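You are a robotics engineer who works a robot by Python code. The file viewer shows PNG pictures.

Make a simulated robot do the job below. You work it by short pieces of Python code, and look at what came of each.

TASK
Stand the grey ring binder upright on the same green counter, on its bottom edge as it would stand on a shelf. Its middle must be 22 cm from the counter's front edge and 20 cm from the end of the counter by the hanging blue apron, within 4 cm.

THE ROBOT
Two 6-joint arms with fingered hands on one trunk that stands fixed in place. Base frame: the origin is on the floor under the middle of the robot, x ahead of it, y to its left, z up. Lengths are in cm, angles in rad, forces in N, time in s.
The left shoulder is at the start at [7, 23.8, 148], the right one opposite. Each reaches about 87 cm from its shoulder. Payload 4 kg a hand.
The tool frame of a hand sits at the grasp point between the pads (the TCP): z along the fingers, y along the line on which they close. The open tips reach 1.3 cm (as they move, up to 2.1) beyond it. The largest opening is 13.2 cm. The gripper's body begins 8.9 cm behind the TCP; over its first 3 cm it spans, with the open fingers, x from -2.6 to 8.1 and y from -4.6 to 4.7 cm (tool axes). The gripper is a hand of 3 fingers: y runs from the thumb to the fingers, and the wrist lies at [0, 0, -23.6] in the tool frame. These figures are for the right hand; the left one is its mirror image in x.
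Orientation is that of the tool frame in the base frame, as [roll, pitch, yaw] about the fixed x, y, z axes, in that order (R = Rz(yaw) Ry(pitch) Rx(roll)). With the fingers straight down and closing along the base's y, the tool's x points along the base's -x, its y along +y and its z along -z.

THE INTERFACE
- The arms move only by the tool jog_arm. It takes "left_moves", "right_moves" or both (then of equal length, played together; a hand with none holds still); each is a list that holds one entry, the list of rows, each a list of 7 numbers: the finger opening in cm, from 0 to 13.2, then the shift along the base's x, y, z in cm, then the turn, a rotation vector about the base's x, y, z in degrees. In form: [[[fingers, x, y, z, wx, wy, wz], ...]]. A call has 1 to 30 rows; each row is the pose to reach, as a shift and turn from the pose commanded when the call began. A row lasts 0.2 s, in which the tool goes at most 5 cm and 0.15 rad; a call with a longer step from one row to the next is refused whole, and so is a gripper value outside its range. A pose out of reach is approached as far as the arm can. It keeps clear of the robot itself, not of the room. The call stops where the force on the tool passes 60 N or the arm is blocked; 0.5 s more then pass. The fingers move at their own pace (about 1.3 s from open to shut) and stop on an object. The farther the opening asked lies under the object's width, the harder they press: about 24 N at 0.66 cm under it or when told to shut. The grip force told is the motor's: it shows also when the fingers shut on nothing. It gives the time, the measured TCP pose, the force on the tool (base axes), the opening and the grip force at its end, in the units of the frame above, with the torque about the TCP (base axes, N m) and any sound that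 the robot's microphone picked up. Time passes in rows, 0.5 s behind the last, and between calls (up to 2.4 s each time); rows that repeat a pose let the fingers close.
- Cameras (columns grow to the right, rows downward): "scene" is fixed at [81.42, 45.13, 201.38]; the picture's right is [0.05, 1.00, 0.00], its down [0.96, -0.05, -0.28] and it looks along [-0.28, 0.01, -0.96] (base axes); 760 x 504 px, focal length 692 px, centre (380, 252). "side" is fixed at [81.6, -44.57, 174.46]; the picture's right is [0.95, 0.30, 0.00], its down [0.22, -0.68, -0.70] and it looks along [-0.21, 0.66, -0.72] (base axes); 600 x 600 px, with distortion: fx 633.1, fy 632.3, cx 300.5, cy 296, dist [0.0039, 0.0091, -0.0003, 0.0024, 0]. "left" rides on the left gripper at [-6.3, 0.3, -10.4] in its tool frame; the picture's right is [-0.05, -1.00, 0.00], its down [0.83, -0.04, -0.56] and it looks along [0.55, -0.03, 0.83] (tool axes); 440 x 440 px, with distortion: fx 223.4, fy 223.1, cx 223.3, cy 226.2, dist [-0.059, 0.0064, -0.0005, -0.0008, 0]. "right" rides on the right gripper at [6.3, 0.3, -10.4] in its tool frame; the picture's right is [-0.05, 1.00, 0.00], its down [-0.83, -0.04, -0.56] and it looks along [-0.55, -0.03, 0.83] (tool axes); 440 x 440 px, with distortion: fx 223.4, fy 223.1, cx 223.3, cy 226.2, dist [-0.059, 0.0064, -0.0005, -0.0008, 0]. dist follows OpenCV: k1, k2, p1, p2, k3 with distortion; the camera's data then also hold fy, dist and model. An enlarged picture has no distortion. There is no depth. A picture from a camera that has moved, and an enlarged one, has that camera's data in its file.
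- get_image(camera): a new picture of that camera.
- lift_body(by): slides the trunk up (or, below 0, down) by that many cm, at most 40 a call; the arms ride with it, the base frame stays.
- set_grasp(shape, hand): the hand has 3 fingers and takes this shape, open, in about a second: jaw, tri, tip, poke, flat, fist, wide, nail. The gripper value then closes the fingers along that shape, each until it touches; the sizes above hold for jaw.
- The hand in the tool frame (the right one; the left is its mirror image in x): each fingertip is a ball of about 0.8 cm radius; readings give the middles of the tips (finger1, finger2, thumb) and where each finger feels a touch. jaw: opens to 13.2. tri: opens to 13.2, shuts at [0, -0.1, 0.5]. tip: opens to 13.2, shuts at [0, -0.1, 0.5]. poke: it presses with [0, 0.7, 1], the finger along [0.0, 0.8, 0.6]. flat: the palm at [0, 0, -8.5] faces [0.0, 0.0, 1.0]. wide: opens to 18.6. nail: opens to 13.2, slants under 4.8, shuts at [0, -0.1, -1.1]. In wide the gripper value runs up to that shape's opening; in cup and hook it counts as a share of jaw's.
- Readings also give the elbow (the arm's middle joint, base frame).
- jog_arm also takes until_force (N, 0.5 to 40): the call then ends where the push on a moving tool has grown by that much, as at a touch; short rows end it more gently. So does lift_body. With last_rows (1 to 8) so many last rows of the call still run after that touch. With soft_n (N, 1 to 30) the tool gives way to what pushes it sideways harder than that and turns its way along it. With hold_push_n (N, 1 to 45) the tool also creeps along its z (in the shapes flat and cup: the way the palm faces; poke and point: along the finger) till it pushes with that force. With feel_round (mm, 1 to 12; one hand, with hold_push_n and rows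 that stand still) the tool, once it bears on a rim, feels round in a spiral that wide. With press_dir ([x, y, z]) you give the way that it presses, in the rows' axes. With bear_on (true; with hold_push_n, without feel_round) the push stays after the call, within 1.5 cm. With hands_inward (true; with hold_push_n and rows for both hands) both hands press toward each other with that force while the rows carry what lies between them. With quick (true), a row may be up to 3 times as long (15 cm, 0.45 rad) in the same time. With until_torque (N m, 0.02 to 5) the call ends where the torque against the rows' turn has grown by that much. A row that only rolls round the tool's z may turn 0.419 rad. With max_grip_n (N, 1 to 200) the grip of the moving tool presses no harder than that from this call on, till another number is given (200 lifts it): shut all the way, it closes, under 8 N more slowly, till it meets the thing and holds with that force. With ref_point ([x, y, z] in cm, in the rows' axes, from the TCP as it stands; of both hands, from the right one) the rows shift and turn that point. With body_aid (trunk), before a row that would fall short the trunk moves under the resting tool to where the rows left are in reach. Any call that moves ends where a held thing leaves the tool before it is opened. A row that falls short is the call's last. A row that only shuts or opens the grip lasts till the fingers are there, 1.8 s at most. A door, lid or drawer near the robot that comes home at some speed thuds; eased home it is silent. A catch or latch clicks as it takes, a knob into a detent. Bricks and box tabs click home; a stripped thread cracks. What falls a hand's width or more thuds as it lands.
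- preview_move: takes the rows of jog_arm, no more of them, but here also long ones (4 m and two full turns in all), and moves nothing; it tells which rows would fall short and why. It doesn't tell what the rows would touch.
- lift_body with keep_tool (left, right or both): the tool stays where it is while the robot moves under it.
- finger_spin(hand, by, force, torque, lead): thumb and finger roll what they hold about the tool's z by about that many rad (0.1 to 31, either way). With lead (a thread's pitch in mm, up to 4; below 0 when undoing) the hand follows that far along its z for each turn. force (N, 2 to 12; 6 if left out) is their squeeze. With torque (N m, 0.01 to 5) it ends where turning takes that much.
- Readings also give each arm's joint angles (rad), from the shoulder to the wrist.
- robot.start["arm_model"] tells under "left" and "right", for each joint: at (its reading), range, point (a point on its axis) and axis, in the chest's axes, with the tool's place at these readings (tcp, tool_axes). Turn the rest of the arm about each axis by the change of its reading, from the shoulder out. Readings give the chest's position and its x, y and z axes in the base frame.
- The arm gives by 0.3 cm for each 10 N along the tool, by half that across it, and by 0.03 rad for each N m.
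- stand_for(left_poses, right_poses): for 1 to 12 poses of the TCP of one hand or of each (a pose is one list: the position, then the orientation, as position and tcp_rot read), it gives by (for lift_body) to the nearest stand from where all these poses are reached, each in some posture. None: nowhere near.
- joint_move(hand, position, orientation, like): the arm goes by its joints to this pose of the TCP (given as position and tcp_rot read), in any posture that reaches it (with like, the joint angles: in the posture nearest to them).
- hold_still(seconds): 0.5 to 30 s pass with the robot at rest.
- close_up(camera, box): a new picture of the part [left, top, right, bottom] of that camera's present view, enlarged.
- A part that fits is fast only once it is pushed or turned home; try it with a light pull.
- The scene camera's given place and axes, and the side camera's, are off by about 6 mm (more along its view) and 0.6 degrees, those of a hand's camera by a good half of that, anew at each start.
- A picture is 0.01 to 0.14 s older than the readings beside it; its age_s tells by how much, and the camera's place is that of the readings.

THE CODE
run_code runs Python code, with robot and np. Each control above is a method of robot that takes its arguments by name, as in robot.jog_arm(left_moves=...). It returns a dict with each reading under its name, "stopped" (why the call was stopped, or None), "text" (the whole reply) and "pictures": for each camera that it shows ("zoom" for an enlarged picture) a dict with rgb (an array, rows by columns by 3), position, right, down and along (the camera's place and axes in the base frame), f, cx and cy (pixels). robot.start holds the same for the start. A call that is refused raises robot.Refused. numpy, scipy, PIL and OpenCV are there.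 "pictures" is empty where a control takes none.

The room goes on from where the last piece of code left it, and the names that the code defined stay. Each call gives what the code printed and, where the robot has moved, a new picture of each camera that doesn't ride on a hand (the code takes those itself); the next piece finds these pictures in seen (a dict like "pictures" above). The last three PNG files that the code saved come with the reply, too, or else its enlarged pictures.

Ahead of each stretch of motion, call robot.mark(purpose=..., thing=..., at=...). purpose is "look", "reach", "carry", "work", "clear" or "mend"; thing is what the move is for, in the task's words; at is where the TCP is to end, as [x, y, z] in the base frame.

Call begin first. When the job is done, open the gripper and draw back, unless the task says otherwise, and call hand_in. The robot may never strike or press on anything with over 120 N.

Request:
begin()

```text
The code runs in /workdir/runs/start0.
t: 0.0
left_position: [39.98, 49.57, 114.58]
left_tcp_rot: [-3.14, -0.002, 3.141]
left_force: [0.7, 0.9, 0.3]
left_wrist_torque: [0.02, 0.0, 0.0]
left_finger_gap: 13.17
left_finger_force: 0.1
left_shape: jaw
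left_fingertips: [[-1.23, 7.37, 0.53], [1.24, 7.38, 0.51], [-0.06, -7.51, 0.45]]
left_joint angles: [-0.298, 1.585, 0.0, 1.866, -1.646, 1.281, -1.262]
left_elbow: [10.12, 55.93, 147.8]
right_position: [65.66, -23.61, 115.97]
right_tcp_rot: [-3.139, -0.001, 3.141]
right_force: [-0.5, 0.4, 0.2]
right_wrist_torque: [-0.03, 0.01, -0.02]
right_finger_gap: 13.17
right_finger_force: 0.0
right_shape: jaw
right_fingertips: [[1.17, 7.45, 0.56], [-1.28, 7.48, 0.52], [-0.02, -7.47, 0.34]]
right_joint angles: [0.944, 0.0, 0.0, 0.984, 0.0, -1.927, -1.571]
right_elbow: [34.68, -23.77, 131.62]
trunk travel left (down, up): [-92.6, 1.4]
chest position: [0.38, 0.3, 147.97]
chest axes: [[1.0, 0.0, -0.0028], [0.0, 1.0, -0.0012], [0.0028, 0.0012, 1.0]]
at 0 s; pictures: scene, side
```

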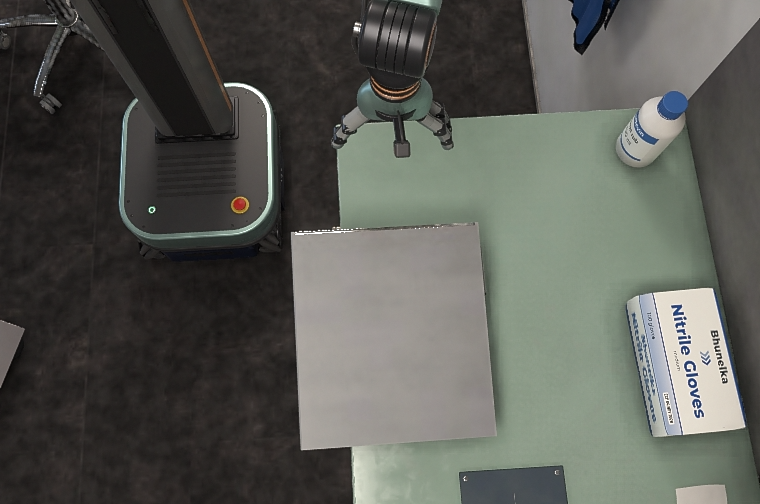

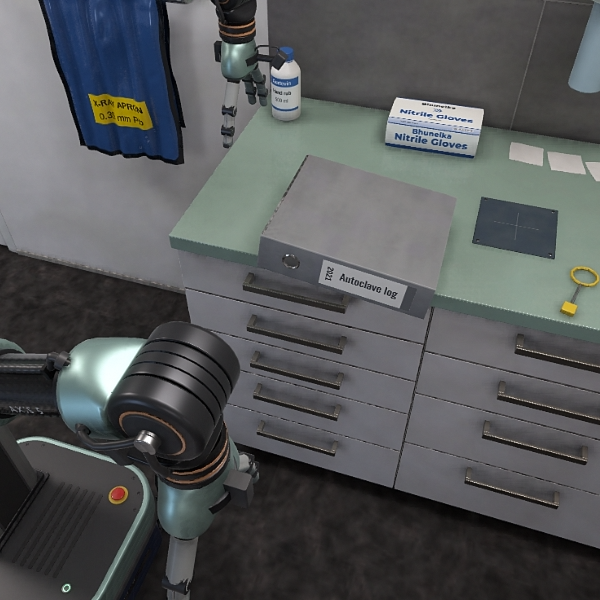

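```python
import numpy as np, cv2
from PIL import Image
print(robot.start.keys())
for k,v in robot.start['pictures'].items():
    print(k,{a:b for a,b in v.items() if a!='rgb'})
print(robot.start['arm_model'])
z1=robot.close_up(camera='side',box=[240,140,480,340])
z2=robot.close_up(camera='scene',box=[270,200,520,470])
for z in (z1,z2):
    print({a:(b if a!='rgb' else b.shape) for a,b in z['pictures']['zoom'].items()})
```

```text
dict_keys(['stopped', 'text', 't', 'left_position', 'left_tcp_rot', 'left_force', 'left_wrist_torque', 'left_finger_gap', 'left_finger_force', 'left_shape', 'left_fingertips', 'left_joint angles', 'left_elbow', 'right_position', 'right_tcp_rot', 'right_force', 'right_wrist_torque', 'right_finger_gap', 'right_finger_force', 'right_shape', 'right_fingertips', 'right_joint angles', 'right_elbow', 'trunk travel left (down, up)', 'chest position', 'chest axes', 'pictures', 'arm_model'])
scene {'position': array([ 81.42,  45.13, 201.38]), 'right': array([0.0507, 0.9987, 0.    ]), 'down': array([ 0.9597, -0.0487, -0.2766]), 'along': array([-0.2763,  0.014 , -0.961 ]), 'f': 692.4, 'cx': 380.0, 'cy': 252.0, 'age_s': 0.076}
right {'position': array([ 59.41, -23.25, 126.48]), 'right': array([ 0.0514,  0.9987, -0.0024]), 'down': array([ 0.8318, -0.0414,  0.5534]), 'along': array([ 0.5526, -0.0305, -0.8329]), 'f': 223.4, 'cx': 223.3, 'cy': 226.2, 'fy': 223.1, 'dist': array([-0.059 ,  0.0064, -0.0005, -0.0008,  0.    ]), 'model': 'radial', 'age_s': 0.053}
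left {'position': array([ 46.19,  50.08, 124.65]), 'right': array([ 5.210e-02, -9.987e-01,  5.000e-04]), 'down': array([-0.8294, -0.043 ,  0.557 ]), 'along': array([-0.5562, -0.0294, -0.8305]), 'f': 223.4, 'cx': 223.3, 'cy': 226.2, 'fy': 223.1, 'dist': array([-0.059 ,  0.0064, -0.0005, -0.0008,  0.    ]), 'model': 'radial', 'age_s': 0.04}
side {'position': array([ 81.6 , -44.57, 174.46]), 'right': array([0.9525, 0.3047, 0.    ]), 'down': array([ 0.219 , -0.6846, -0.6953]), 'along': array([-0.2118,  0.6622, -0.7187]), 'f': 633.1, 'cx': 300.5, 'cy': 296.0, 'fy': 632.3, 'dist': array([ 0.0039,  0.0091, -0.0003,  0.0024,  0.    ]), 'model': 'radial', 'age_s': 0.057}
{'left': {'at': [-0.29845, 1.58546, 0.0, 1.86593, -1.64654, 1.28072, -1.26222], 'range': [[-1.15192, 2.96706], [-0.40143, 2.56563], [0.0, 0.0], [0.03491, 2.51327], [-2.86234, 2.86234], [-2.00713, 2.00713], [-3.00197, 3.00197]], 'point': [[6.59, 16.61, 0.08], [6.59, 23.59, 0.09], [6.63, 33.21, 0.24], [9.59, 55.65, -0.29], [19.66, 55.57, -3.36], [39.27, 49.34, -9.44], [39.29, 49.35, -14.94]], 'axis': [[0.0, -1.0, -0.0012], [0.9566, 0.0003, -0.2914], [0.0, 0.0, 0.0], [-0.2913, 0.0158, -0.9565], [-0.914, 0.2906, 0.2832], [0.3036, 0.9528, 0.0024], [-0.0035, -0.0014, 1.0]], 'slides': [False, False, False, False, False, False, False], 'tcp': [39.35, 49.37, -33.07], 'tool_axes': [[-1.0, 0.0, -0.0035], [0.0, 1.0, 0.0014], [0.0035, 0.0014, -1.0]]}, 'right': {'at': [0.9437, 0.00017, 0.0, 0.98419, -0.00017, -1.92632, -1.57149], 'range': [[-1.15192, 2.96706], [-0.40143, 2.56563], [0.0, 0.0], [0.03491, 2.51327], [-2.86234, 2.86234], [-2.00713, 2.00713], [-3.00197, 3.00197]], 'point': [[6.59, -16.96, 0.04], [6.59, -23.94, 0.03], [14.39, -23.93, -5.59], [34.35, -23.92, -16.28], [44.85, -23.93, -15.52], [64.93, -23.94, -7.97], [64.95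, -23.93, -13.47]], 'axis': [[0.0, -1.0, -0.0012], [-0.5846, 0.0009, -0.8113], [0.0, 0.0, 0.0], [-0.0001, -1.0, -0.0011], [0.9359, -0.0005, 0.3522], [-0.0002, -1.0, -0.0008], [0.0044, 0.0008, -1.0]], 'slides': [False, False, False, False, False, False, False], 'tcp': [65.03, -23.92, -31.6], 'tool_axes': [[-1.0, -0.0004, -0.0044], [-0.0005, 1.0, 0.0008], [0.0044, 0.0008, -1.0]]}}
{'position': array([ 81.6 , -44.57, 174.46]), 'right': array([0.9525, 0.3047, 0.    ]), 'down': array([ 0.219 , -0.6846, -0.6953]), 'along': array([-0.2118,  0.6622, -0.7187]), 'f': 1584.7, 'cx': 151.7, 'cy': 440.2, 'age_s': 0.057, 'rgb': (600, 600, 3)}
{'position': array([ 81.42,  45.13, 201.38]), 'right': array([0.0507, 0.9987, 0.    ]), 'down': array([ 0.9597, -0.0487, -0.2766]), 'along': array([-0.2763,  0.014 , -0.961 ]), 'f': 1292.4, 'cx': 352.0, 'cy': 97.1, 'age_s': 0.076, 'rgb': (504, 760, 3)}
at 0 s; pictures: 002_zoom.png, 003_zoom.png
```

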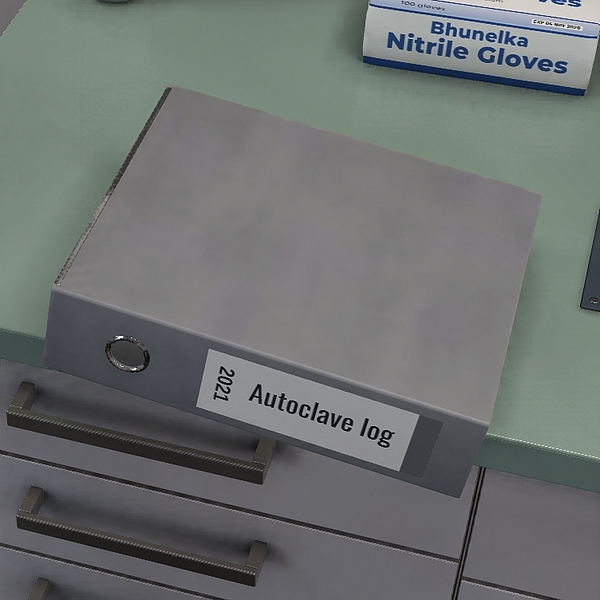

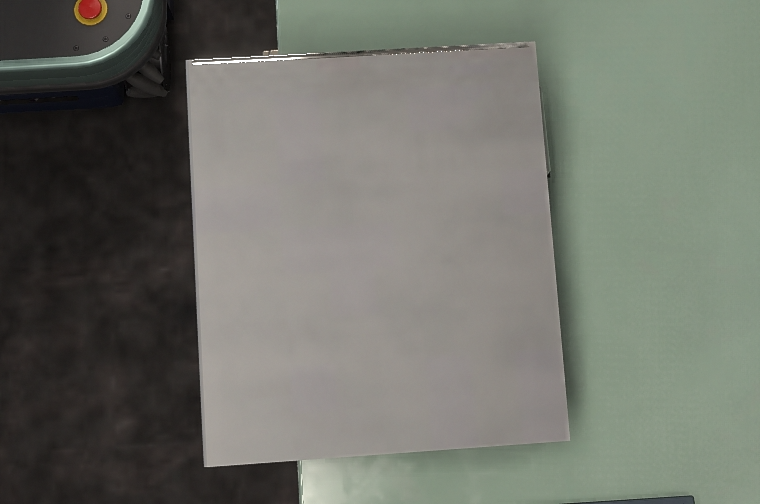

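```python
def ray(p,u,v):
    fx=p['f'];fy=p.get('fy',fx)
    if 'dist' in p:
        K=np.array([[fx,0,p['cx']],[0,fy,p['cy']],[0,0,1]])
        x,y=cv2.undistortPoints(np.array([[[u,v]]],float),K,np.array(p['dist']))[0,0]
    else:
        x=(u-p['cx'])/fx;y=(v-p['cy'])/fy
    d=np.array(p['right'])*x+np.array(p['down'])*y+np.array(p['along'])
    return np.array(p['position'],float),d/np.linalg.norm(d)
def tri(*rs):
    A=np.zeros((3,3));b=np.zeros(3)
    for o,d in rs:
        M=np.eye(3)-np.outer(d,d);A+=M;b+=M@o
    X=np.linalg.solve(A,b)
    return X.round(2),[round(float(np.linalg.norm(np.cross(X-o,d))),2) for o,d in rs]
def onz(r,z):
    o,d=r;return (o+d*(z-o[2])/d[2]).round(2)
def proj(p,X):
    X=np.array(X,float)-p['position']
    c=np.array([X@p['right'],X@p['down'],X@p['along']])
    fx=p['f'];fy=p.get('fy',fx)
    K=np.array([[fx,0,p['cx']],[0,fy,p['cy']],[0,0,1]])
    return cv2.projectPoints(c[None],np.zeros(3),np.zeros(3),K,np.array(p.get('dist',np.zeros(5))))[0][0,0]
S=z1['pictures']['zoom'];C=z2['pictures']['zoom']
P0=robot.start['pictures']
for n,a,b in [('spine-bottom',(52,289),(186.5,60)),('spine-top',(490,423),(204.5,467)),('open-top',(541.5,196),(570,440)),('open-bottom',(168,87),(535.5,42))]:
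    print(n,tri(ray(S,*a),ray(C,*b)))
print('counter corner',tri(ray(P0['side'],169,236),ray(P0['scene'],337,122)))
print('plate',tri(ray(P0['side'],481,197),ray(P0['scene'],563,465)),tri(ray(P0['side'],472,243),ray(P0['scene'],460,472)))
Image.fromarray(P0['left']['rgb']).resize((880,880),Image.LANCZOS).save('l.png')
Image.fromarray(P0['right']['rgb']).resize((880,880),Image.LANCZOS).save('r.png')
```

```text
spine-bottom (array([ 49.31,  33.48, 102.59]), [0.05, 0.05])
spine-top (array([80.57, 33.87, 98.54]), [0.12, 0.12])
open-top (array([80.13, 62.25, 96.94]), [0.04, 0.04])
open-bottom (array([ 48.84,  61.8 , 101.18]), [0.14, 0.14])
counter corner (array([26.04, 40.47, 90.98]), [0.4, 0.4])
plate (array([84.92, 72.96, 90.67]), [0.08, 0.08]) (array([85.06, 57.16, 90.66]), [0.0, 0.0])
at 0 s; pictures: l.png, r.png
```

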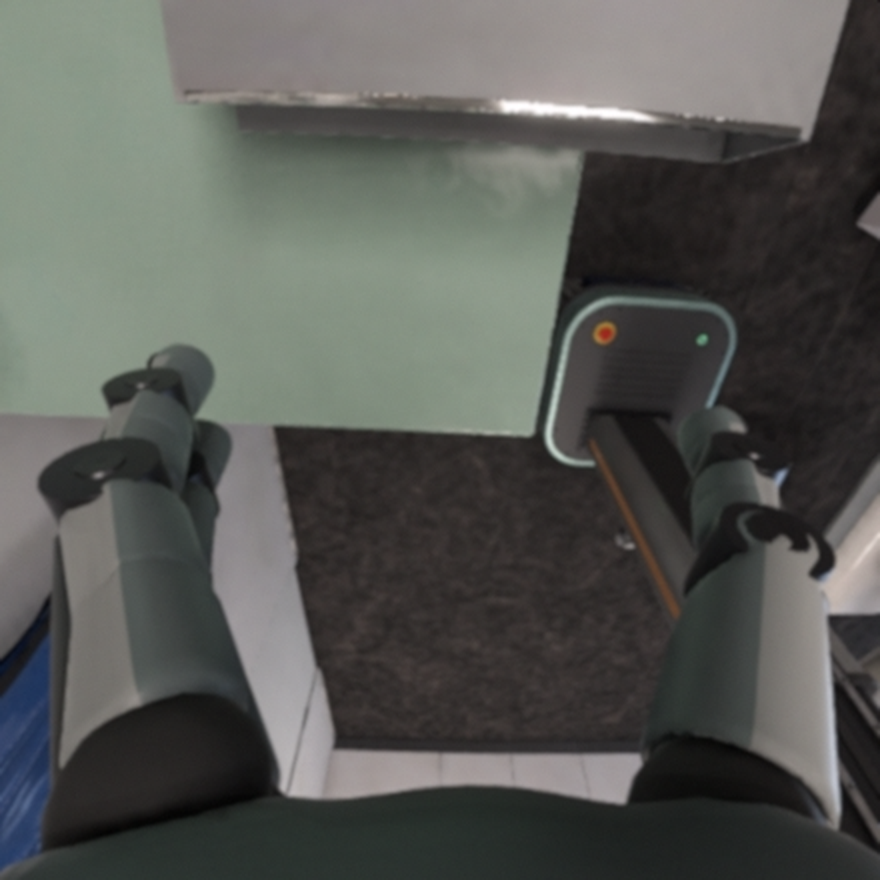

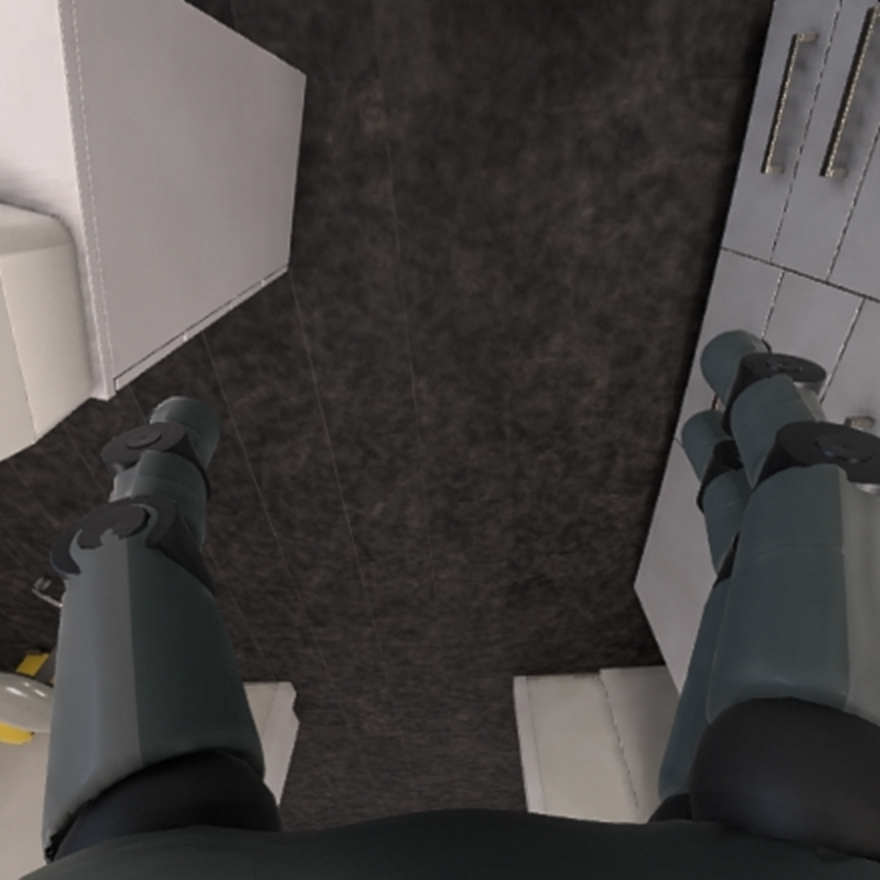

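```python
z3=robot.close_up(camera='side',box=[150,170,330,350])
z4=robot.close_up(camera='scene',box=[300,80,500,240])
z5=robot.close_up(camera='side',box=[370,170,530,330])
```

```text
at 0 s; pictures: 004_zoom.png, 005_zoom.png, 006_zoom.png
```

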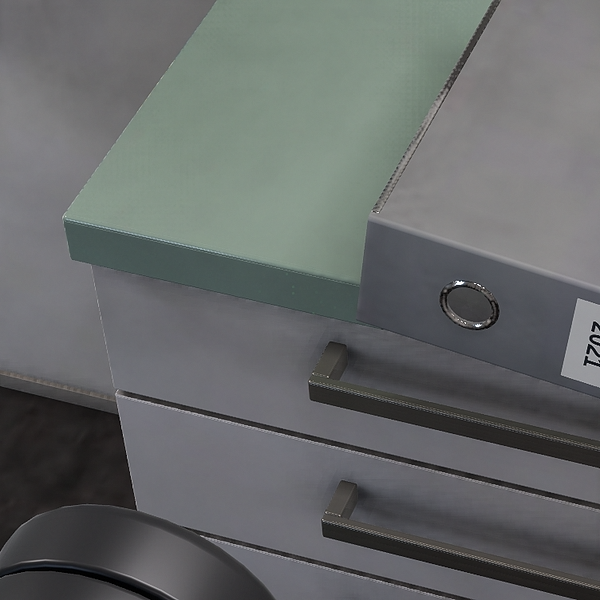

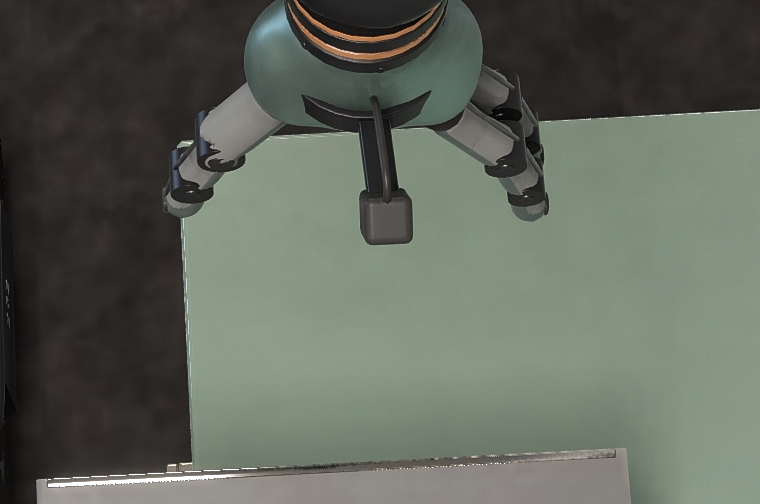

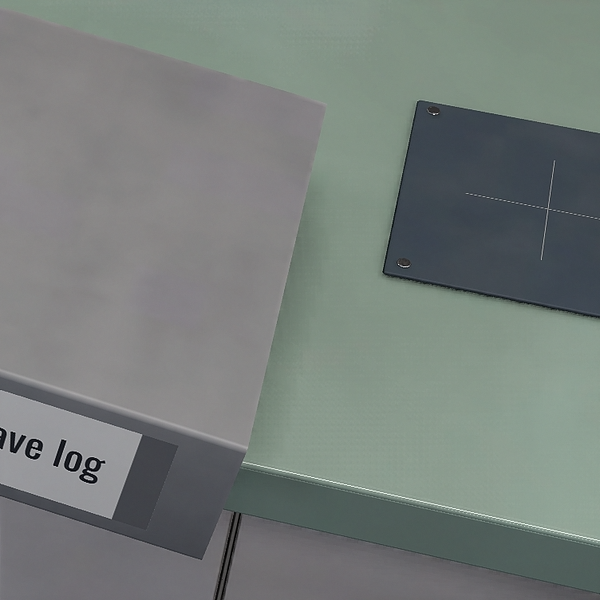

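```python
z6=robot.close_up(camera='scene',box=[430,220,550,320])
z7=robot.close_up(camera='left',box=[60,0,440,150])
z8=robot.close_up(camera='side',box=[230,140,340,250])
```

```text
at 0 s; pictures: 007_zoom.png, 008_zoom.png, 009_zoom.png
```

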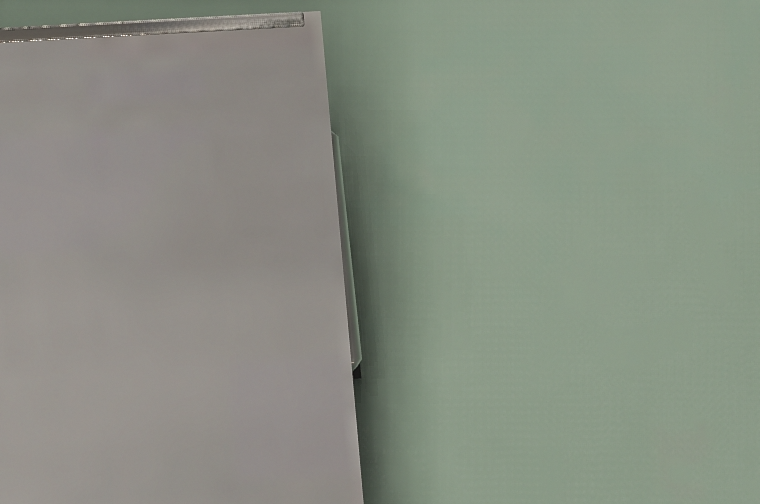

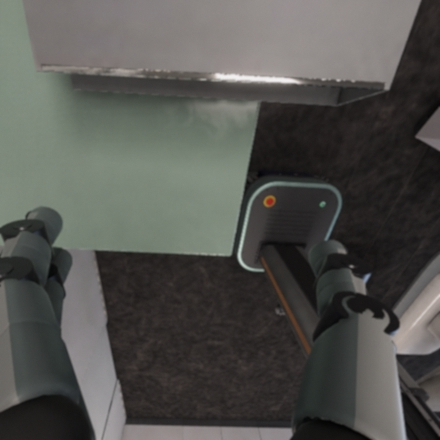

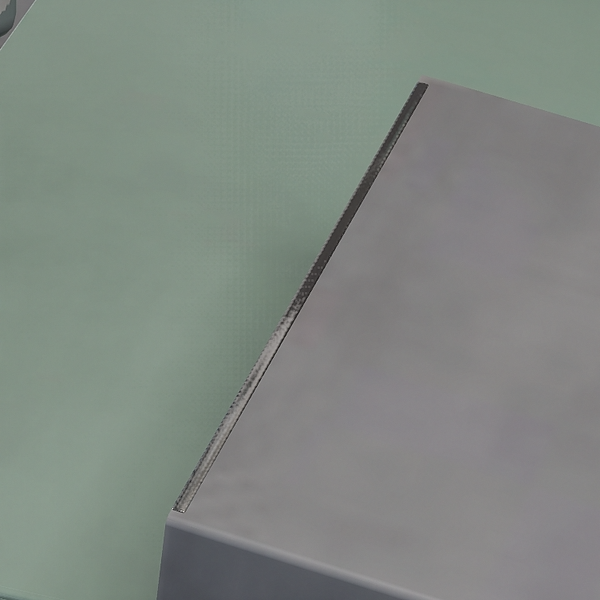

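```python
L=P0['left']
Z3=z3['pictures']['zoom'];Z4=z4['pictures']['zoom'];Z5=z5['pictures']['zoom'];Z6=z6['pictures']['zoom'];Z8=z8['pictures']['zoom']
def l2(u,v): return ray(L,(u+.5)/2-.5,(v+.5)/2-.5)
print('spine-bottom top',tri(ray(Z3,370,216),ray(Z4,36,480),l2(812,141)))
print('open-bottom top',tri(ray(Z8,421,77),ray(Z4,626,448),l2(177,102)))
print('spine-bottom low',tri(ray(Z3,357,320),l2(724,162)))
print('counter corner',tri(ray(Z3,63,217),ray(Z4,178,142),l2(534,436)))
A=np.array([49.31,33.48,102.59]);B=np.array([80.57,33.87,98.54]);u=(B-A)/np.linalg.norm(B-A)
def onplane(r,p,n):
    o,d=r;return (o+d*((p-o)@n)/(d@n)).round(2)
print('low corners',onplane(ray(Z3,357,320),A,u),onplane(ray(Z5,203,560),B,u))
print('left cam on bottom plane',[onplane(l2(*q),A,u) for q in [(812,141),(177,102),(724,162),(238,133)]])
for z in (90,90.5):
    print(z,'front',onz(ray(Z3,63,217),z),onz(ray(Z3,358,283),z),onz(ray(Z5,243,463),z),onz(ray(Z5,599,537),z))
    print(' scene',onz(ray(Z4,178,142),z),onz(ray(Z4,192,468),z),onz(ray(P0['scene'],353,500),z))
    print(' end',onz(ray(Z4,758,110),z),onz(ray(P0['scene'],636,108),z),onz(ray(Z3,215,0),z),onz(l2(534,436),z),onz(l2(0,413),z),onz(l2(583,155),z))
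for z in (91,92,93): print('thing',onz(ray(Z6,338,133),z),onz(ray(Z6,361,365),z),onz(ray(Z6,361,378),z))
print('bottle',onz(ray(P0['scene'],634,150),90.5), tri(ray(P0['scene'],675,102),ray(P0['side'],286,50)))
print('gloves',onz(ray(P0['side'],385,148),90.5),onz(ray(P0['side'],475,159),90.5))
print('apron',tri(ray(P0['scene'],582,53),ray(P0['side'],183,164)))
```

```text
spine-bottom top (array([ 48.81,  33.84, 101.94]), [0.51, 0.59, 0.65])
open-bottom top (array([ 48.51,  61.94, 101.02]), [0.46, 0.17, 0.48])
spine-bottom low (array([47.67, 33.98, 94.44]), [0.37, 0.37])
counter corner (array([25.98, 40.75, 90.73]), [0.23, 0.58, 0.55])
low corners [48.35 33.34 95.16] [79.53 33.96 90.5 ]
left cam on bottom plane [array([48.64, 30.81, 97.13]), array([48.29, 63.55, 97.61]), array([47.54, 30.73, 88.64]), array([47.26, 63.79, 89.72])]
90 front [25.73 41.56 90.  ] [45.12 41.44 90.  ] [80.27 41.48 90.  ] [97.45 41.74 90.  ]
 scene [25.69 40.15 90.  ] [44.94 40.26 90.  ] [88.3  40.68 90.  ]
 end [25.37 72.86 90.  ] [25.06 93.63 90.  ] [25.55 65.66 90.  ] [25.25 41.02 90.  ] [25.28 90.6  90.  ] [47.1  41.12 90.  ]
90.5 front [26.06 41.05 90.5 ] [45.33 40.93 90.5 ] [80.28 40.97 90.5 ] [97.35 41.23 90.5 ]
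 scene [25.94 40.17 90.5 ] [45.1  40.28 90.5 ] [88.27 40.7  90.5 ]
 end [25.62 72.73 90.5 ] [25.32 93.41 90.5 ] [25.88 65.   90.5 ] [25.55 41.16 90.5 ] [25.58 90.02 90.5 ] [47.08 41.25 90.5 ]
thing [49.57 63.67 91.  ] [57.42 63.7  91.  ] [57.84 63.66 91.  ]
thing [49.86 63.5  92.  ] [57.63 63.53 92.  ] [58.06 63.49 92.  ]
thing [50.15 63.33 93.  ] [57.85 63.36 93.  ] [58.27 63.32 93.  ]
bottle [33.34 91.82 90.5 ] (array([ 34.08,  91.58, 108.31]), [0.39, 0.39])
gloves [61.04 85.69 90.5 ] [81.98 87.48 90.5 ]
apron (array([ 1.34, 93.  , 69.22]), [0.42, 0.42])
at 0 s; pictures: none, as the robot has not moved
```

```python
from scipy.spatial.transform import Rotation as Rot, Slerp
from scipy.optimize import least_squares
AM=robot.start['arm_model']
CH=np.array(robot.start['chest position']);CA=np.array(robot.start['chest axes']).T
def fk(q,dz=0,hand='left'):
    m=AM[hand];R=np.eye(3);t=np.zeros(3);pts=[]
    for i in range(7):
        p=np.array(m['point'][i]);a=np.array(m['axis'][i])
        pts.append(R@p+t)
        if np.linalg.norm(a)<.5: continue
        Ri=Rot.from_rotvec(a/np.linalg.norm(a)*(q[i]-m['at'][i])).as_matrix()
        t=t+R@(p-Ri@p);R=R@Ri
    o=CH+[0,0,dz]
    return CA@(R@np.array(m['tcp'])+t)+o, CA@R@np.array(m['tool_axes']).T, [CA@p+o for p in pts]
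idx=[0,1,3,4,5,6]
def ik(p,R,dz,q0,hand='left'):
    rg=np.array(AM[hand]['range'])[idx]
    def f(x):
        q=np.zeros(7);q[idx]=x
        P,RR,_=fk(q,dz,hand)
        return np.r_[P-p,20*Rot.from_matrix(RR@R.T).as_rotvec()]
    s=least_squares(f,np.clip(np.array(q0)[idx],rg[:,0]+1e-4,rg[:,1]-1e-4),bounds=(rg[:,0],rg[:,1]))
    q=np.zeros(7);q[idx]=s.x
    return q,np.linalg.norm(s.fun)
q0=np.array(robot.start['left_joint angles'])
print(fk(q0)[:2])
R0=Rot.from_euler('xyz',robot.start['left_tcp_rot']).as_matrix()
def rv(x,y,z): return Rot.from_rotvec(np.radians([x,y,z])).as_matrix()
Rg=rv(0,7.5,0)@rv(90,0,0)@np.diag([-1,1,-1.])
Ru=rv(0,-90,0)@rv(90,0,0)@np.diag([-1,1,-1.])
def allsol(p,R,dz,hand='left',n=25):
    rg=np.array(AM[hand]['range']);out=[]
    rs=np.random.RandomState(0)
    for k in range(n):
        q,e=ik(np.array(p,float),R,dz,rs.uniform(rg[:,0],rg[:,1]),hand)
        if e<.05 and not any(np.abs(q-o).max()<.05 for o in out): out.append(q)
    return out
for dz in (-25,-32,-40):
    for n,p,R in [('pre',[61,28,97],Rg),('grasp',[61,41,97],Rg),('up',[44.5,56,104],Ru),('back',[44.5,42,104],Ru)]:
        print(dz,n,[(q.round(2).tolist(),fk(q,dz)[2][3].round().tolist()) for q in allsol(p,R,dz,n=12)])
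Rr=P0['right']
print('cabinet',tri(ray(Rr,105/2,398/2),ray(P0['scene'],25,328)))
```

```text
(array([ 39.63842808,  49.60779223, 114.73405823]), array([[-1.00000968e+00, -4.38318791e-04,  7.25101377e-04],
       [-4.47064232e-04,  1.00000138e+00, -6.68281646e-04],
       [-7.24804759e-04, -6.68600543e-04, -1.00001126e+00]]))
-25 pre [([0.86, -0.33, 0.0, 0.51, -1.73, -1.85, 1.62], [32.0, 14.0, 105.0]), ([0.86, -0.33, 0.0, 0.51, 1.41, 1.85, -1.52], [32.0, 14.0, 105.0])]
-25 grasp [([0.69, -0.12, 0.0, 0.86, -1.66, -1.65, 1.45], [30.0, 20.0, 100.0]), ([0.69, -0.12, 0.0, 0.86, 1.48, 1.65, -1.69], [30.0, 20.0, 100.0])]
-25 up [([0.16, 0.33, 0.0, 1.86, 1.89, 1.66, -0.43], [15.0, 34.0, 94.0]), ([0.16, 0.33, 0.0, 1.86, -1.25, -1.66, 2.71], [15.0, 34.0, 94.0])]
-25 back [([0.16, -0.22, 0.0, 1.88, 1.36, 1.51, -0.46], [15.0, 17.0, 93.0]), ([0.16, -0.22, 0.0, 1.88, -1.78, -1.51, 2.68], [15.0, 17.0, 93.0])]
-32 pre [([0.79, -0.36, 0.0, 0.84, -1.84, -1.81, 1.35], [30.0, 13.0, 97.0]), ([0.79, -0.36, 0.0, 0.84, 1.3, 1.81, -1.79], [30.0, 13.0, 97.0])]
-32 grasp [([0.69, -0.13, 0.0, 1.08, -1.69, -1.63, 1.23], [30.0, 20.0, 93.0]), ([0.69, -0.13, 0.0, 1.08, 1.45, 1.63, -1.91], [30.0, 20.0, 93.0])]
-32 up [([0.26, 0.38, 0.0, 1.96, 1.93, 1.71, -0.62], [17.0, 36.0, 88.0]), ([0.26, 0.38, 0.0, 1.96, -1.22, -1.71, 2.52], [17.0, 36.0, 88.0])]
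-32 back [([0.26, -0.25, 0.0, 1.98, 1.34, 1.47, -0.67], [18.0, 16.0, 87.0]), ([0.26, -0.25, 0.0, 1.98, -1.8, -1.47, 2.47], [18.0, 16.0, 87.0])]
-40 pre [([0.83, -0.39, 0.0, 1.02, -1.91, -1.77, 1.13], [31.0, 12.0, 90.0]), ([0.83, -0.39, 0.0, 1.01, 1.23, 1.77, -2.01], [31.0, 12.0, 90.0])]
-40 grasp [([0.76, -0.14, 0.0, 1.22, -1.71, -1.62, 1.03], [31.0, 19.0, 87.0]), ([0.76, -0.14, 0.0, 1.22, 1.44, 1.62, -2.12], [31.0, 19.0, 87.0])]
-40 up [([0.42, 0.42, 0.0, 2.03, 1.95, 1.75, -0.84], [22.0, 37.0, 83.0]), ([0.42, 0.42, 0.0, 2.03, -1.19, -1.75, 2.3], [22.0, 37.0, 83.0])]
-40 back [([0.43, -0.28, 0.0, 2.05, 1.32, 1.44, -0.9], [23.0, 15.0, 81.0]), ([0.43, -0.28, 0.0, 2.05, -1.82, -1.44, 2.24], [23.0, 15.0, 81.0])]
cabinet (array([ 60.33,  -3.29, 131.52]), [13.05, 13.05])
at 0 s; pictures: none, as the robot has not moved
```

```python
def r2(u,v): return ray(Rr,(u+.5)/2-.5,(v+.5)/2-.5)
print('cab floor',onz(r2(305,75),0),onz(r2(288,268),0))
for z in (70,80,90): print(z,onz(r2(105,398),z),onz(r2(62,0),z),onz(ray(P0['scene'],25,328),z),onz(ray(P0['scene'],0,385),z))
def interp(p0,R0,p1,R1,n):
    sl=Slerp([0,1],Rot.from_matrix([R0,R1]))
    return [(np.array(p0)+(np.array(p1)-np.array(p0))*s,sl(s).as_matrix()) for s in np.linspace(0,1,n+1)[1:]]
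p0=np.array(robot.start['left_position'])
q=q0.copy()
print('keep tool')
for dz in (-5,-10,-15,-20,-25):
    q,e=ik(p0,R0,dz,q);print(dz,q.round(2),round(e,2),fk(q,dz)[2][3].round())
print('then path')
for p,R in interp(p0,R0,[60,27,100],Rg,10):
    q,e=ik(p,R,-25,q);print(p.round(),q.round(2),round(e,2),fk(q,-25)[2][3].round())
print('path at full height')
q=q0.copy()
for p,R in interp(p0,R0,[60,27,122],Rg,10):
    q,e=ik(p,R,0,q);print(p.round(),q.round(2),round(e,2),fk(q,0)[2][3].round())
```

```text
cab floor [ 40.02 -54.42   0.  ] [ 81.22 -67.71   0.  ]
70 [ 84.87 -74.4   70.  ] [ 42.74 -59.59  70.  ] [ 55.32 -21.58  70.  ] [ 65.9  -25.27  70.  ]
80 [ 80.36 -65.34  80.  ] [ 45.69 -53.15  80.  ] [ 57.31 -16.5   80.  ] [ 67.08 -19.92  80.  ]
90 [ 75.85 -56.29  90.  ] [ 48.65 -46.72  90.  ] [ 59.29 -11.43  90.  ] [ 68.26 -14.56  90.  ]
keep tool
-5 [-0.14  1.57  0.    1.87 -1.61  1.45 -1.27] 0.4 [ 10.  56. 143.]
-10 [ 0.01  1.57  0.    1.87 -1.56  1.6  -1.27] 0.62 [ 10.  56. 138.]
-15 [ 0.15  1.57  0.    1.87 -1.52  1.73 -1.27] 0.37 [ 10.  56. 133.]
-20 [ 0.14  1.78  0.    1.85 -1.33  1.65 -1.3 ] 0.0 [  9.  55. 135.]
-25 [ 0.1   2.    0.    1.79 -1.13  1.59 -1.38] 0.0 [  9.  53. 137.]
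then path
[ 42.  47. 113.] [-0.08  2.26  0.    1.87 -1.07  1.35 -1.31] 0.0 [ 12.  49. 143.]
[ 44.  45. 112.] [-0.24  2.53  0.    1.92 -1.02  1.16 -1.22] 0.0 [ 16.  42. 148.]
[ 46.  43. 110.] [-0.27  2.57  0.    2.   -1.14  1.06 -1.1 ] 3.13 [ 17.  41. 148.]
[ 48.  41. 109.] [-0.28  2.57  0.    2.09 -1.32  0.97 -0.96] 6.78 [ 17.  41. 148.]
[ 50.  38. 107.] [-0.31  2.57  0.    2.16 -1.53  0.92 -0.81] 10.41 [ 18.  41. 148.]
[ 52.  36. 106.] [-0.36  2.57  0.    2.23 -1.78  0.89 -0.64] 14.0 [ 19.  41. 147.]
[ 54.  34. 104.] [-0.42  2.57  0.    2.28 -2.05  0.92 -0.48] 17.52 [ 21.  41. 146.]
[ 56.  32. 103.] [-0.51  2.57  0.    2.33 -2.34  1.01 -0.36] 20.92 [ 23.  41. 145.]
[ 58.  29. 101.] [-0.62  2.57  0.    2.35 -2.61  1.16 -0.3 ] 24.14 [ 25.  41. 143.]
[ 60.  27. 100.] [-0.76  2.57  0.    2.35 -2.86  1.36 -0.34] 27.11 [ 28.  41. 140.]
path at full height
[ 42.  47. 115.] [-0.65  2.19  0.    1.91 -1.42  0.84 -1.04] 0.0 [ 21.  50. 161.]
[ 44.  45. 116.] [-0.77  2.51  0.    1.93 -1.38  0.74 -0.84] 0.0 [ 27.  43. 165.]
[ 46.  43. 117.] [-0.75  2.57  0.    1.99 -1.51  0.72 -0.69] 3.15 [ 27.  41. 166.]
[ 48.  41. 118.] [-0.71  2.57  0.    2.06 -1.68  0.73 -0.56] 6.94 [ 27.  41. 166.]
[ 50.  38. 118.] [-0.69  2.57  0.    2.12 -1.86  0.75 -0.44] 10.71 [ 26.  41. 167.]
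[ 52.  36. 119.] [-0.67  2.57  0.    2.17 -2.04  0.79 -0.34] 14.41 [ 26.  41. 167.]
[ 54.  34. 120.] [-0.67  2.57  0.    2.22 -2.24  0.86 -0.26] 18.01 [ 26.  41. 167.]
[ 56.  32. 121.] [-0.69  2.57  0.    2.27 -2.45  0.97 -0.21] 21.44 [ 26.  41. 167.]
[ 58.  29. 121.] [-0.74  2.57  0.    2.31 -2.66  1.13 -0.21] 24.64 [ 27.  41. 166.]
[ 60.  27. 122.] [-0.81  2.57  0.    2.32 -2.86  1.32 -0.29] 27.49 [ 28.  41. 164.]
at 0 s; pictures: none, as the robot has not moved
```

```python
def rows_from(poses,p0,R0,g):
    gs=g if hasattr(g,'__len__') else [g]*len(poses)
    return [[float(gg),*map(float,np.array(p)-p0),*map(float,np.degrees(Rot.from_matrix(R@R0.T).as_rotvec()))] for (p,R),gg in zip(poses,gs)]
q=q0.copy();q[1]=1.2
for p,R in interp(p0,R0,[60,27,122],Rg,12):
    q,e=ik(p,R,0,q);print(p.round(),q.round(2),round(e,2),fk(q,0)[2][3].round())
r=robot.preview_move(left_moves=[rows_from(interp(p0,R0,[60,27,122],Rg,14),p0,R0,13.2)])
print(r['text'])
print(robot.stand_for(left_poses=[[60,27,97,*Rot.from_matrix(Rg).as_euler('xyz')],[60,41,97,*Rot.from_matrix(Rg).as_euler('xyz')],[44.5,56,104,*Rot.from_matrix(Ru).as_euler('xyz')],[44.5,42,104,*Rot.from_matrix(Ru).as_euler('xyz')]])['text'])
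```

```text
[ 42.  48. 115.] [ 0.1   1.01  0.    1.91 -2.2   1.89 -1.32] 0.0 [ 12.  51. 131.]
[ 43.  46. 116.] [ 0.16  0.85  0.    1.97 -2.45  2.01 -1.38] 1.35 [ 13.  48. 128.]
[ 45.  44. 116.] [ 0.15  0.74  0.    2.03 -2.67  2.01 -1.45] 3.66 [ 14.  45. 125.]
[ 47.  42. 117.] [ 0.17  0.63  0.    2.05 -2.86  2.01 -1.56] 5.73 [ 14.  43. 123.]
[ 48.  40. 118.] [ 0.19  0.62  0.    2.07 -2.86  2.01 -1.59] 8.43 [ 15.  42. 123.]
[ 50.  38. 118.] [ 0.21  0.61  0.    2.09 -2.86  2.01 -1.62] 11.39 [ 15.  42. 123.]
[ 52.  36. 119.] [ 0.23  0.6   0.    2.11 -2.86  2.01 -1.67] 14.45 [ 16.  42. 123.]
[ 53.  35. 120.] [ 0.25  0.58  0.    2.13 -2.86  2.01 -1.72] 17.55 [ 17.  42. 123.]
[ 55.  33. 120.] [ 0.28  0.57  0.    2.14 -2.86  2.01 -1.78] 20.65 [ 17.  41. 123.]
[ 57.  31. 121.] [ 0.27  0.58  0.    2.17 -2.86  1.95 -1.85] 23.72 [ 17.  41. 123.]
[ 58.  29. 121.] [ 0.25  0.6   0.    2.2  -2.86  1.86 -1.95] 26.68 [ 16.  42. 123.]
[ 60.  27. 122.] [ 0.23  0.61  0.    2.23 -2.86  1.74 -2.08] 29.5 [ 16.  42. 123.]
left hand would fall short: row 4, 5, 6, 7, 8, 9, 10, 11, 12, 13, 14 (row 4: joint 2 at its end (1 is at the shoulder); short by 2.1 cm and 0.105 rad; the last pose is in reach with the trunk moved by -45.0 cm; with body_aid the robot looks for a place from which the rows are in reach)
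left fingertips at the last pose, as now bent (base frame): [[61.8, 27.5, 129.3], [59.4, 27.5, 129.6], [58.7, 27.4, 114.7]]
by: -70.0
at 0 s; pictures: scene, side
```

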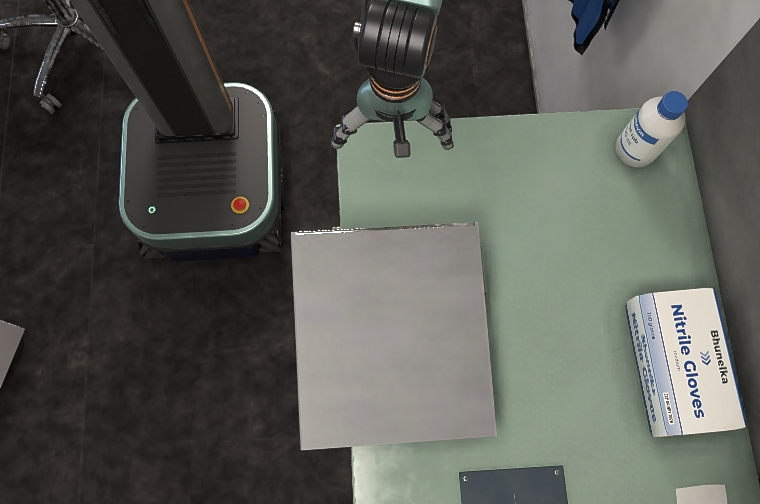

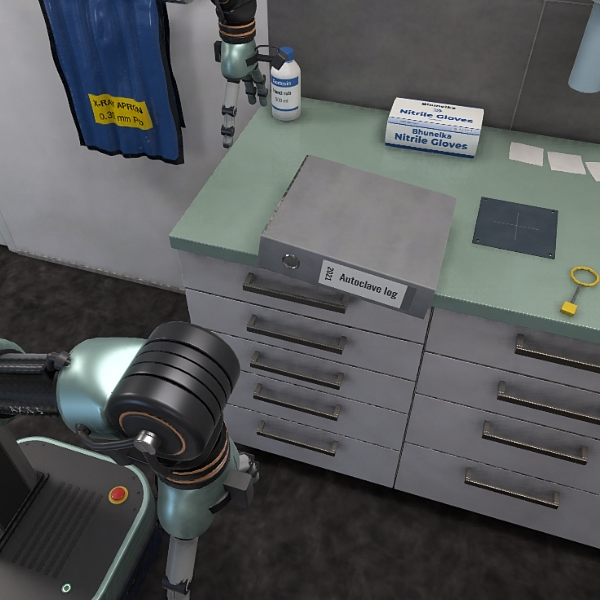

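```python
import warnings; warnings.filterwarnings('ignore')
def eul(R): return [float(a) for a in Rot.from_matrix(R).as_euler('xyz')]
F=np.diag([-1,-1,1.])
for nm,M in (('A',np.eye(3)),('B',F)):
    for n,p,R in [('pre27',[60,27,97],Rg),('pre31',[60,31,97],Rg),('pre31x57',[57,31,97],Rg),('grasp',[60,41,97],Rg),('grasp64',[64,39,97],Rg),('up',[44.5,56,102],Ru),('up107',[44.5,56,107],Ru),('back',[44.5,42,104],Ru),('back46',[44.5,46,104],Ru)]:
        print(nm,n,robot.stand_for(left_poses=[[*p,*eul(R@M)]])['text'].replace('\n',' | '))
```

```text
A pre27 by: -70.0
A pre31 by: -60.0
A pre31x57 by: -70.0
A grasp by: -50.0
A grasp64 by: -50.0
A up by: -20.0
A up107 by: -10.0
A back by: -10.0
A back46 by: -10.0
B pre27 by: -70.0
B pre31 by: -60.0
B pre31x57 by: -70.0
B grasp by: -50.0
B grasp64 by: -50.0
B up by: -20.0
B up107 by: -10.0
B back by: -10.0
B back46 by: -10.0
at 0 s; pictures: scene, side
```

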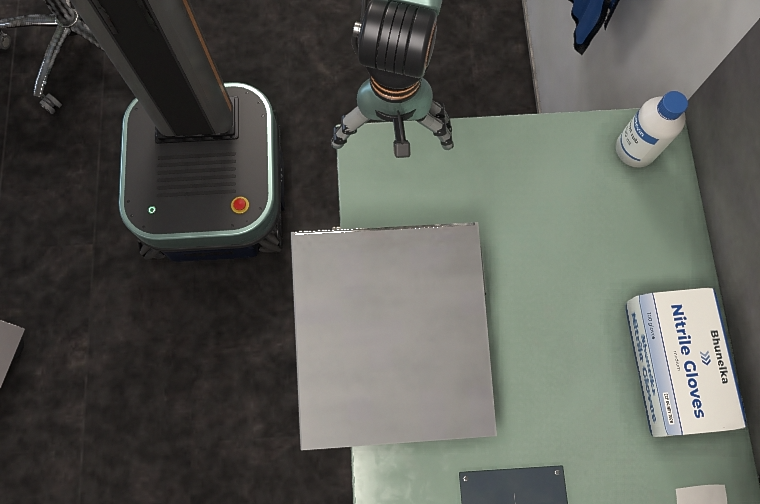

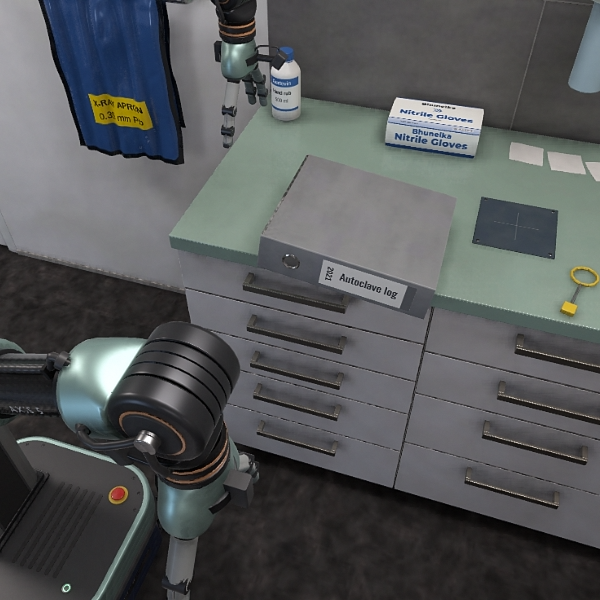

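```python
seed=np.array([0.69,-0.12,0,0.86,-1.66,-1.65,1.45])
for n,p,R,dzs in [('pre27',[60,27,97],Rg,(-20,-30,-50,-60,-70)),('pre31',[60,31,97],Rg,(-30,-50,-60)),('grasp',[60,41,97],Rg,(-20,-30,-40,-50)),('up',[44.5,56,102],Ru,(0,-10,-20)),('up107',[44.5,56,107],Ru,(0,-10)),('back',[44.5,42,104],Ru,(0,-10))]:
    for dz in dzs:
        q,e=ik(np.array(p,float),R,dz,seed);print(n,dz,q.round(2),round(e,2),fk(q,dz)[2][3].round())
for z in (97,107,117,122,127,137,147):
    print(z,robot.stand_for(left_poses=[[60,41,z,*eul(Rg)]])['text'])
```

```text
pre27 -20 [ 0.94 -0.33  0.    0.19 -1.63 -1.87  1.87] 0.58 [ 33.  14. 113.]
pre27 -30 [ 0.75 -0.38  0.    0.83 -1.86 -1.82  1.39] 0.0 [30. 12. 98.]
pre27 -50 [ 1.   -0.4   0.    1.04 -1.94 -1.81  0.93] 1.3 [33. 11. 85.]
pre27 -60 [ 1.2  -0.4   0.    1.02 -1.93 -1.8   0.76] 0.9 [36. 11. 80.]
pre27 -70 [ 1.44 -0.39  0.    0.89 -1.88 -1.81  0.64] 0.0 [37. 12. 77.]
pre31 -30 [ 0.71 -0.32  0.    0.94 -1.83 -1.75  1.34] 0.0 [29. 14. 97.]
pre31 -50 [ 0.91 -0.37  0.    1.22 -1.92 -1.7   0.85] 0.0 [32. 12. 82.]
pre31 -60 [ 1.13 -0.36  0.    1.17 -1.9  -1.71  0.69] 0.0 [35. 13. 78.]
grasp -20 [ 0.69 -0.11  0.    0.7  -1.64 -1.66  1.61] 0.0 [ 30.  20. 105.]
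grasp -30 [ 0.65 -0.13  0.    1.1  -1.69 -1.63  1.26] 0.0 [28. 20. 94.]
grasp -40 [ 0.73 -0.15  0.    1.28 -1.71 -1.61  1.  ] 0.0 [30. 19. 86.]
grasp -50 [ 0.88 -0.16  0.    1.35 -1.72 -1.61  0.78] 0.0 [33. 19. 80.]
up 0 [ 0.08  0.21  0.    1.36 -1.17 -1.46  3.  ] 7.32 [ 12.  30. 117.]
up -10 [ 0.08  0.23  0.    1.52 -1.27 -1.55  3.  ] 3.0 [ 12.  31. 107.]
up -20 [ 0.1   0.28  0.    1.7  -1.29 -1.61  2.91] 0.0 [13. 33. 98.]
up107 0 [ 0.08  0.21  0.    1.44 -1.22 -1.51  3.  ] 5.16 [ 12.  31. 117.]
up107 -10 [ 0.09  0.25  0.    1.59 -1.3  -1.58  3.  ] 0.84 [ 13.  32. 107.]
back 0 [ 0.06 -0.12  0.    1.43 -1.52 -1.53  3.  ] 6.34 [ 12.  20. 116.]
back -10 [ 0.08 -0.15  0.    1.56 -1.67 -1.57  3.  ] 1.88 [ 12.  19. 107.]
97 by: -50.0
107 by: -40.0
117 by: -30.0
122 by: -20.0
127 by: -20.0
137 by: -10.0
147 by: 0.0
at 0 s; pictures: scene, side
```

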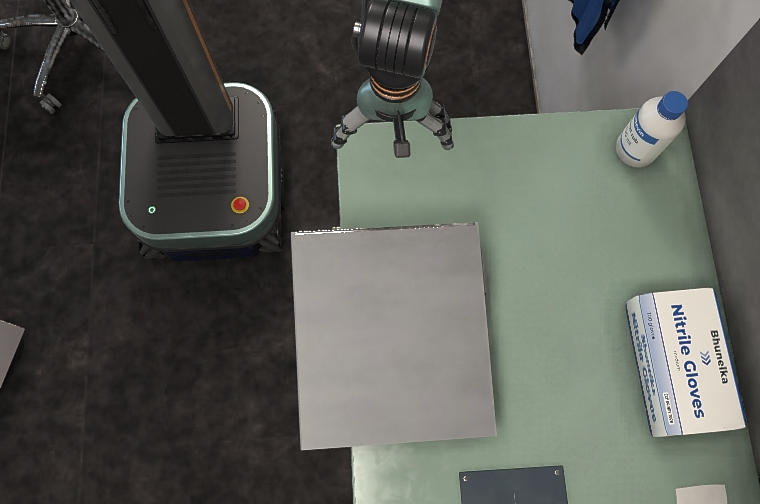

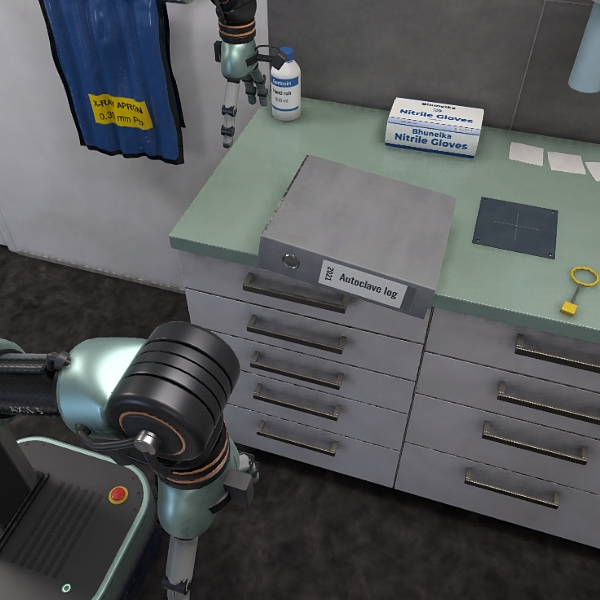

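```python
def jpath(qa,qb,n,dz=0):
    return [fk(qa+(qb-qa)*s,dz)[:2] for s in np.linspace(0,1,n+1)[1:]]
def prev(poses,g=13.2,p=None,R=None):
    p=p0 if p is None else p;R=R0 if R is None else R
    return robot.preview_move(left_moves=[rows_from(poses,p,R,g)])['text'].split('\n')[0]
for nm,M,sd in (('A2',np.eye(3),[0.86,-0.33,0,0.51,-1.73,-1.85,1.62]),('A1',np.eye(3),[0.86,-0.33,0,0.51,1.41,1.85,-1.52]),('B2',F,[0.86,-0.33,0,0.51,-1.73,-1.85,-1.52])):
    qb,e=ik(np.array([60,30,122.]),Rg@M,0,np.array(sd))
    P=jpath(q0,qb,24)
    print(nm,qb.round(2),e)
    print([p.round().tolist() for p,R in P[1::2]])
    print(prev(P+interp(P[-1][0],P[-1][1],[60,41,122],Rg@M,4)))
```

```text
A2 [ 0.74 -0.31  0.    0.72 -1.78 -1.8   1.52] 1.4245994948636704e-13
[[48.0, 49.0, 115.0], [55.0, 49.0, 117.0], [61.0, 51.0, 120.0], [65.0, 53.0, 123.0], [67.0, 56.0, 125.0], [68.0, 58.0, 125.0], [68.0, 58.0, 125.0], [67.0, 56.0, 123.0], [66.0, 53.0, 122.0], [65.0, 47.0, 120.0], [63.0, 39.0, 121.0], [60.0, 30.0, 122.0]]
left hand would fall short: row 1, 2, 13, 24 (row 1: the arm can't take that pose from this posture; short by 1.8 cm and 0.14 rad; another posture of the arm reaches the last pose; with body_aid the robot looks for a place from which the rows are in reach)
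A1 [ 0.74 -0.31  0.    0.72  1.36  1.8  -1.62] 6.310262451216384e-14
[[40.0, 44.0, 115.0], [42.0, 38.0, 117.0], [44.0, 34.0, 121.0], [47.0, 31.0, 127.0], [48.0, 32.0, 133.0], [50.0, 34.0, 138.0], [51.0, 37.0, 141.0], [52.0, 41.0, 140.0], [54.0, 43.0, 137.0], [56.0, 42.0, 132.0], [58.0, 38.0, 127.0], [60.0, 30.0, 122.0]]
left hand would fall short: row 1, 2, 16, 24 (row 1: the arm can't take that pose from this posture; short by 0.7 cm and 0.052 rad; another posture of the arm reaches the last pose; with body_aid the robot looks for a place from which the rows are in reach)
B2 [ 0.74 -0.31  0.    0.72 -1.78 -1.8  -1.62] 6.023756876790839e-14
[[48.0, 49.0, 115.0], [55.0, 49.0, 117.0], [61.0, 51.0, 120.0], [65.0, 53.0, 123.0], [67.0, 56.0, 125.0], [68.0, 58.0, 125.0], [68.0, 58.0, 125.0], [67.0, 56.0, 123.0], [66.0, 53.0, 122.0], [65.0, 47.0, 120.0], [63.0, 39.0, 121.0], [60.0, 30.0, 122.0]]
left hand would fall short: row 1, 2, 24 (row 1: the arm can't take that pose from this posture; short by 1.8 cm and 0.105 rad; another posture of the arm reaches the last pose; with body_aid the robot looks for a place from which the rows are in reach)
at 0 s; pictures: scene, side
```

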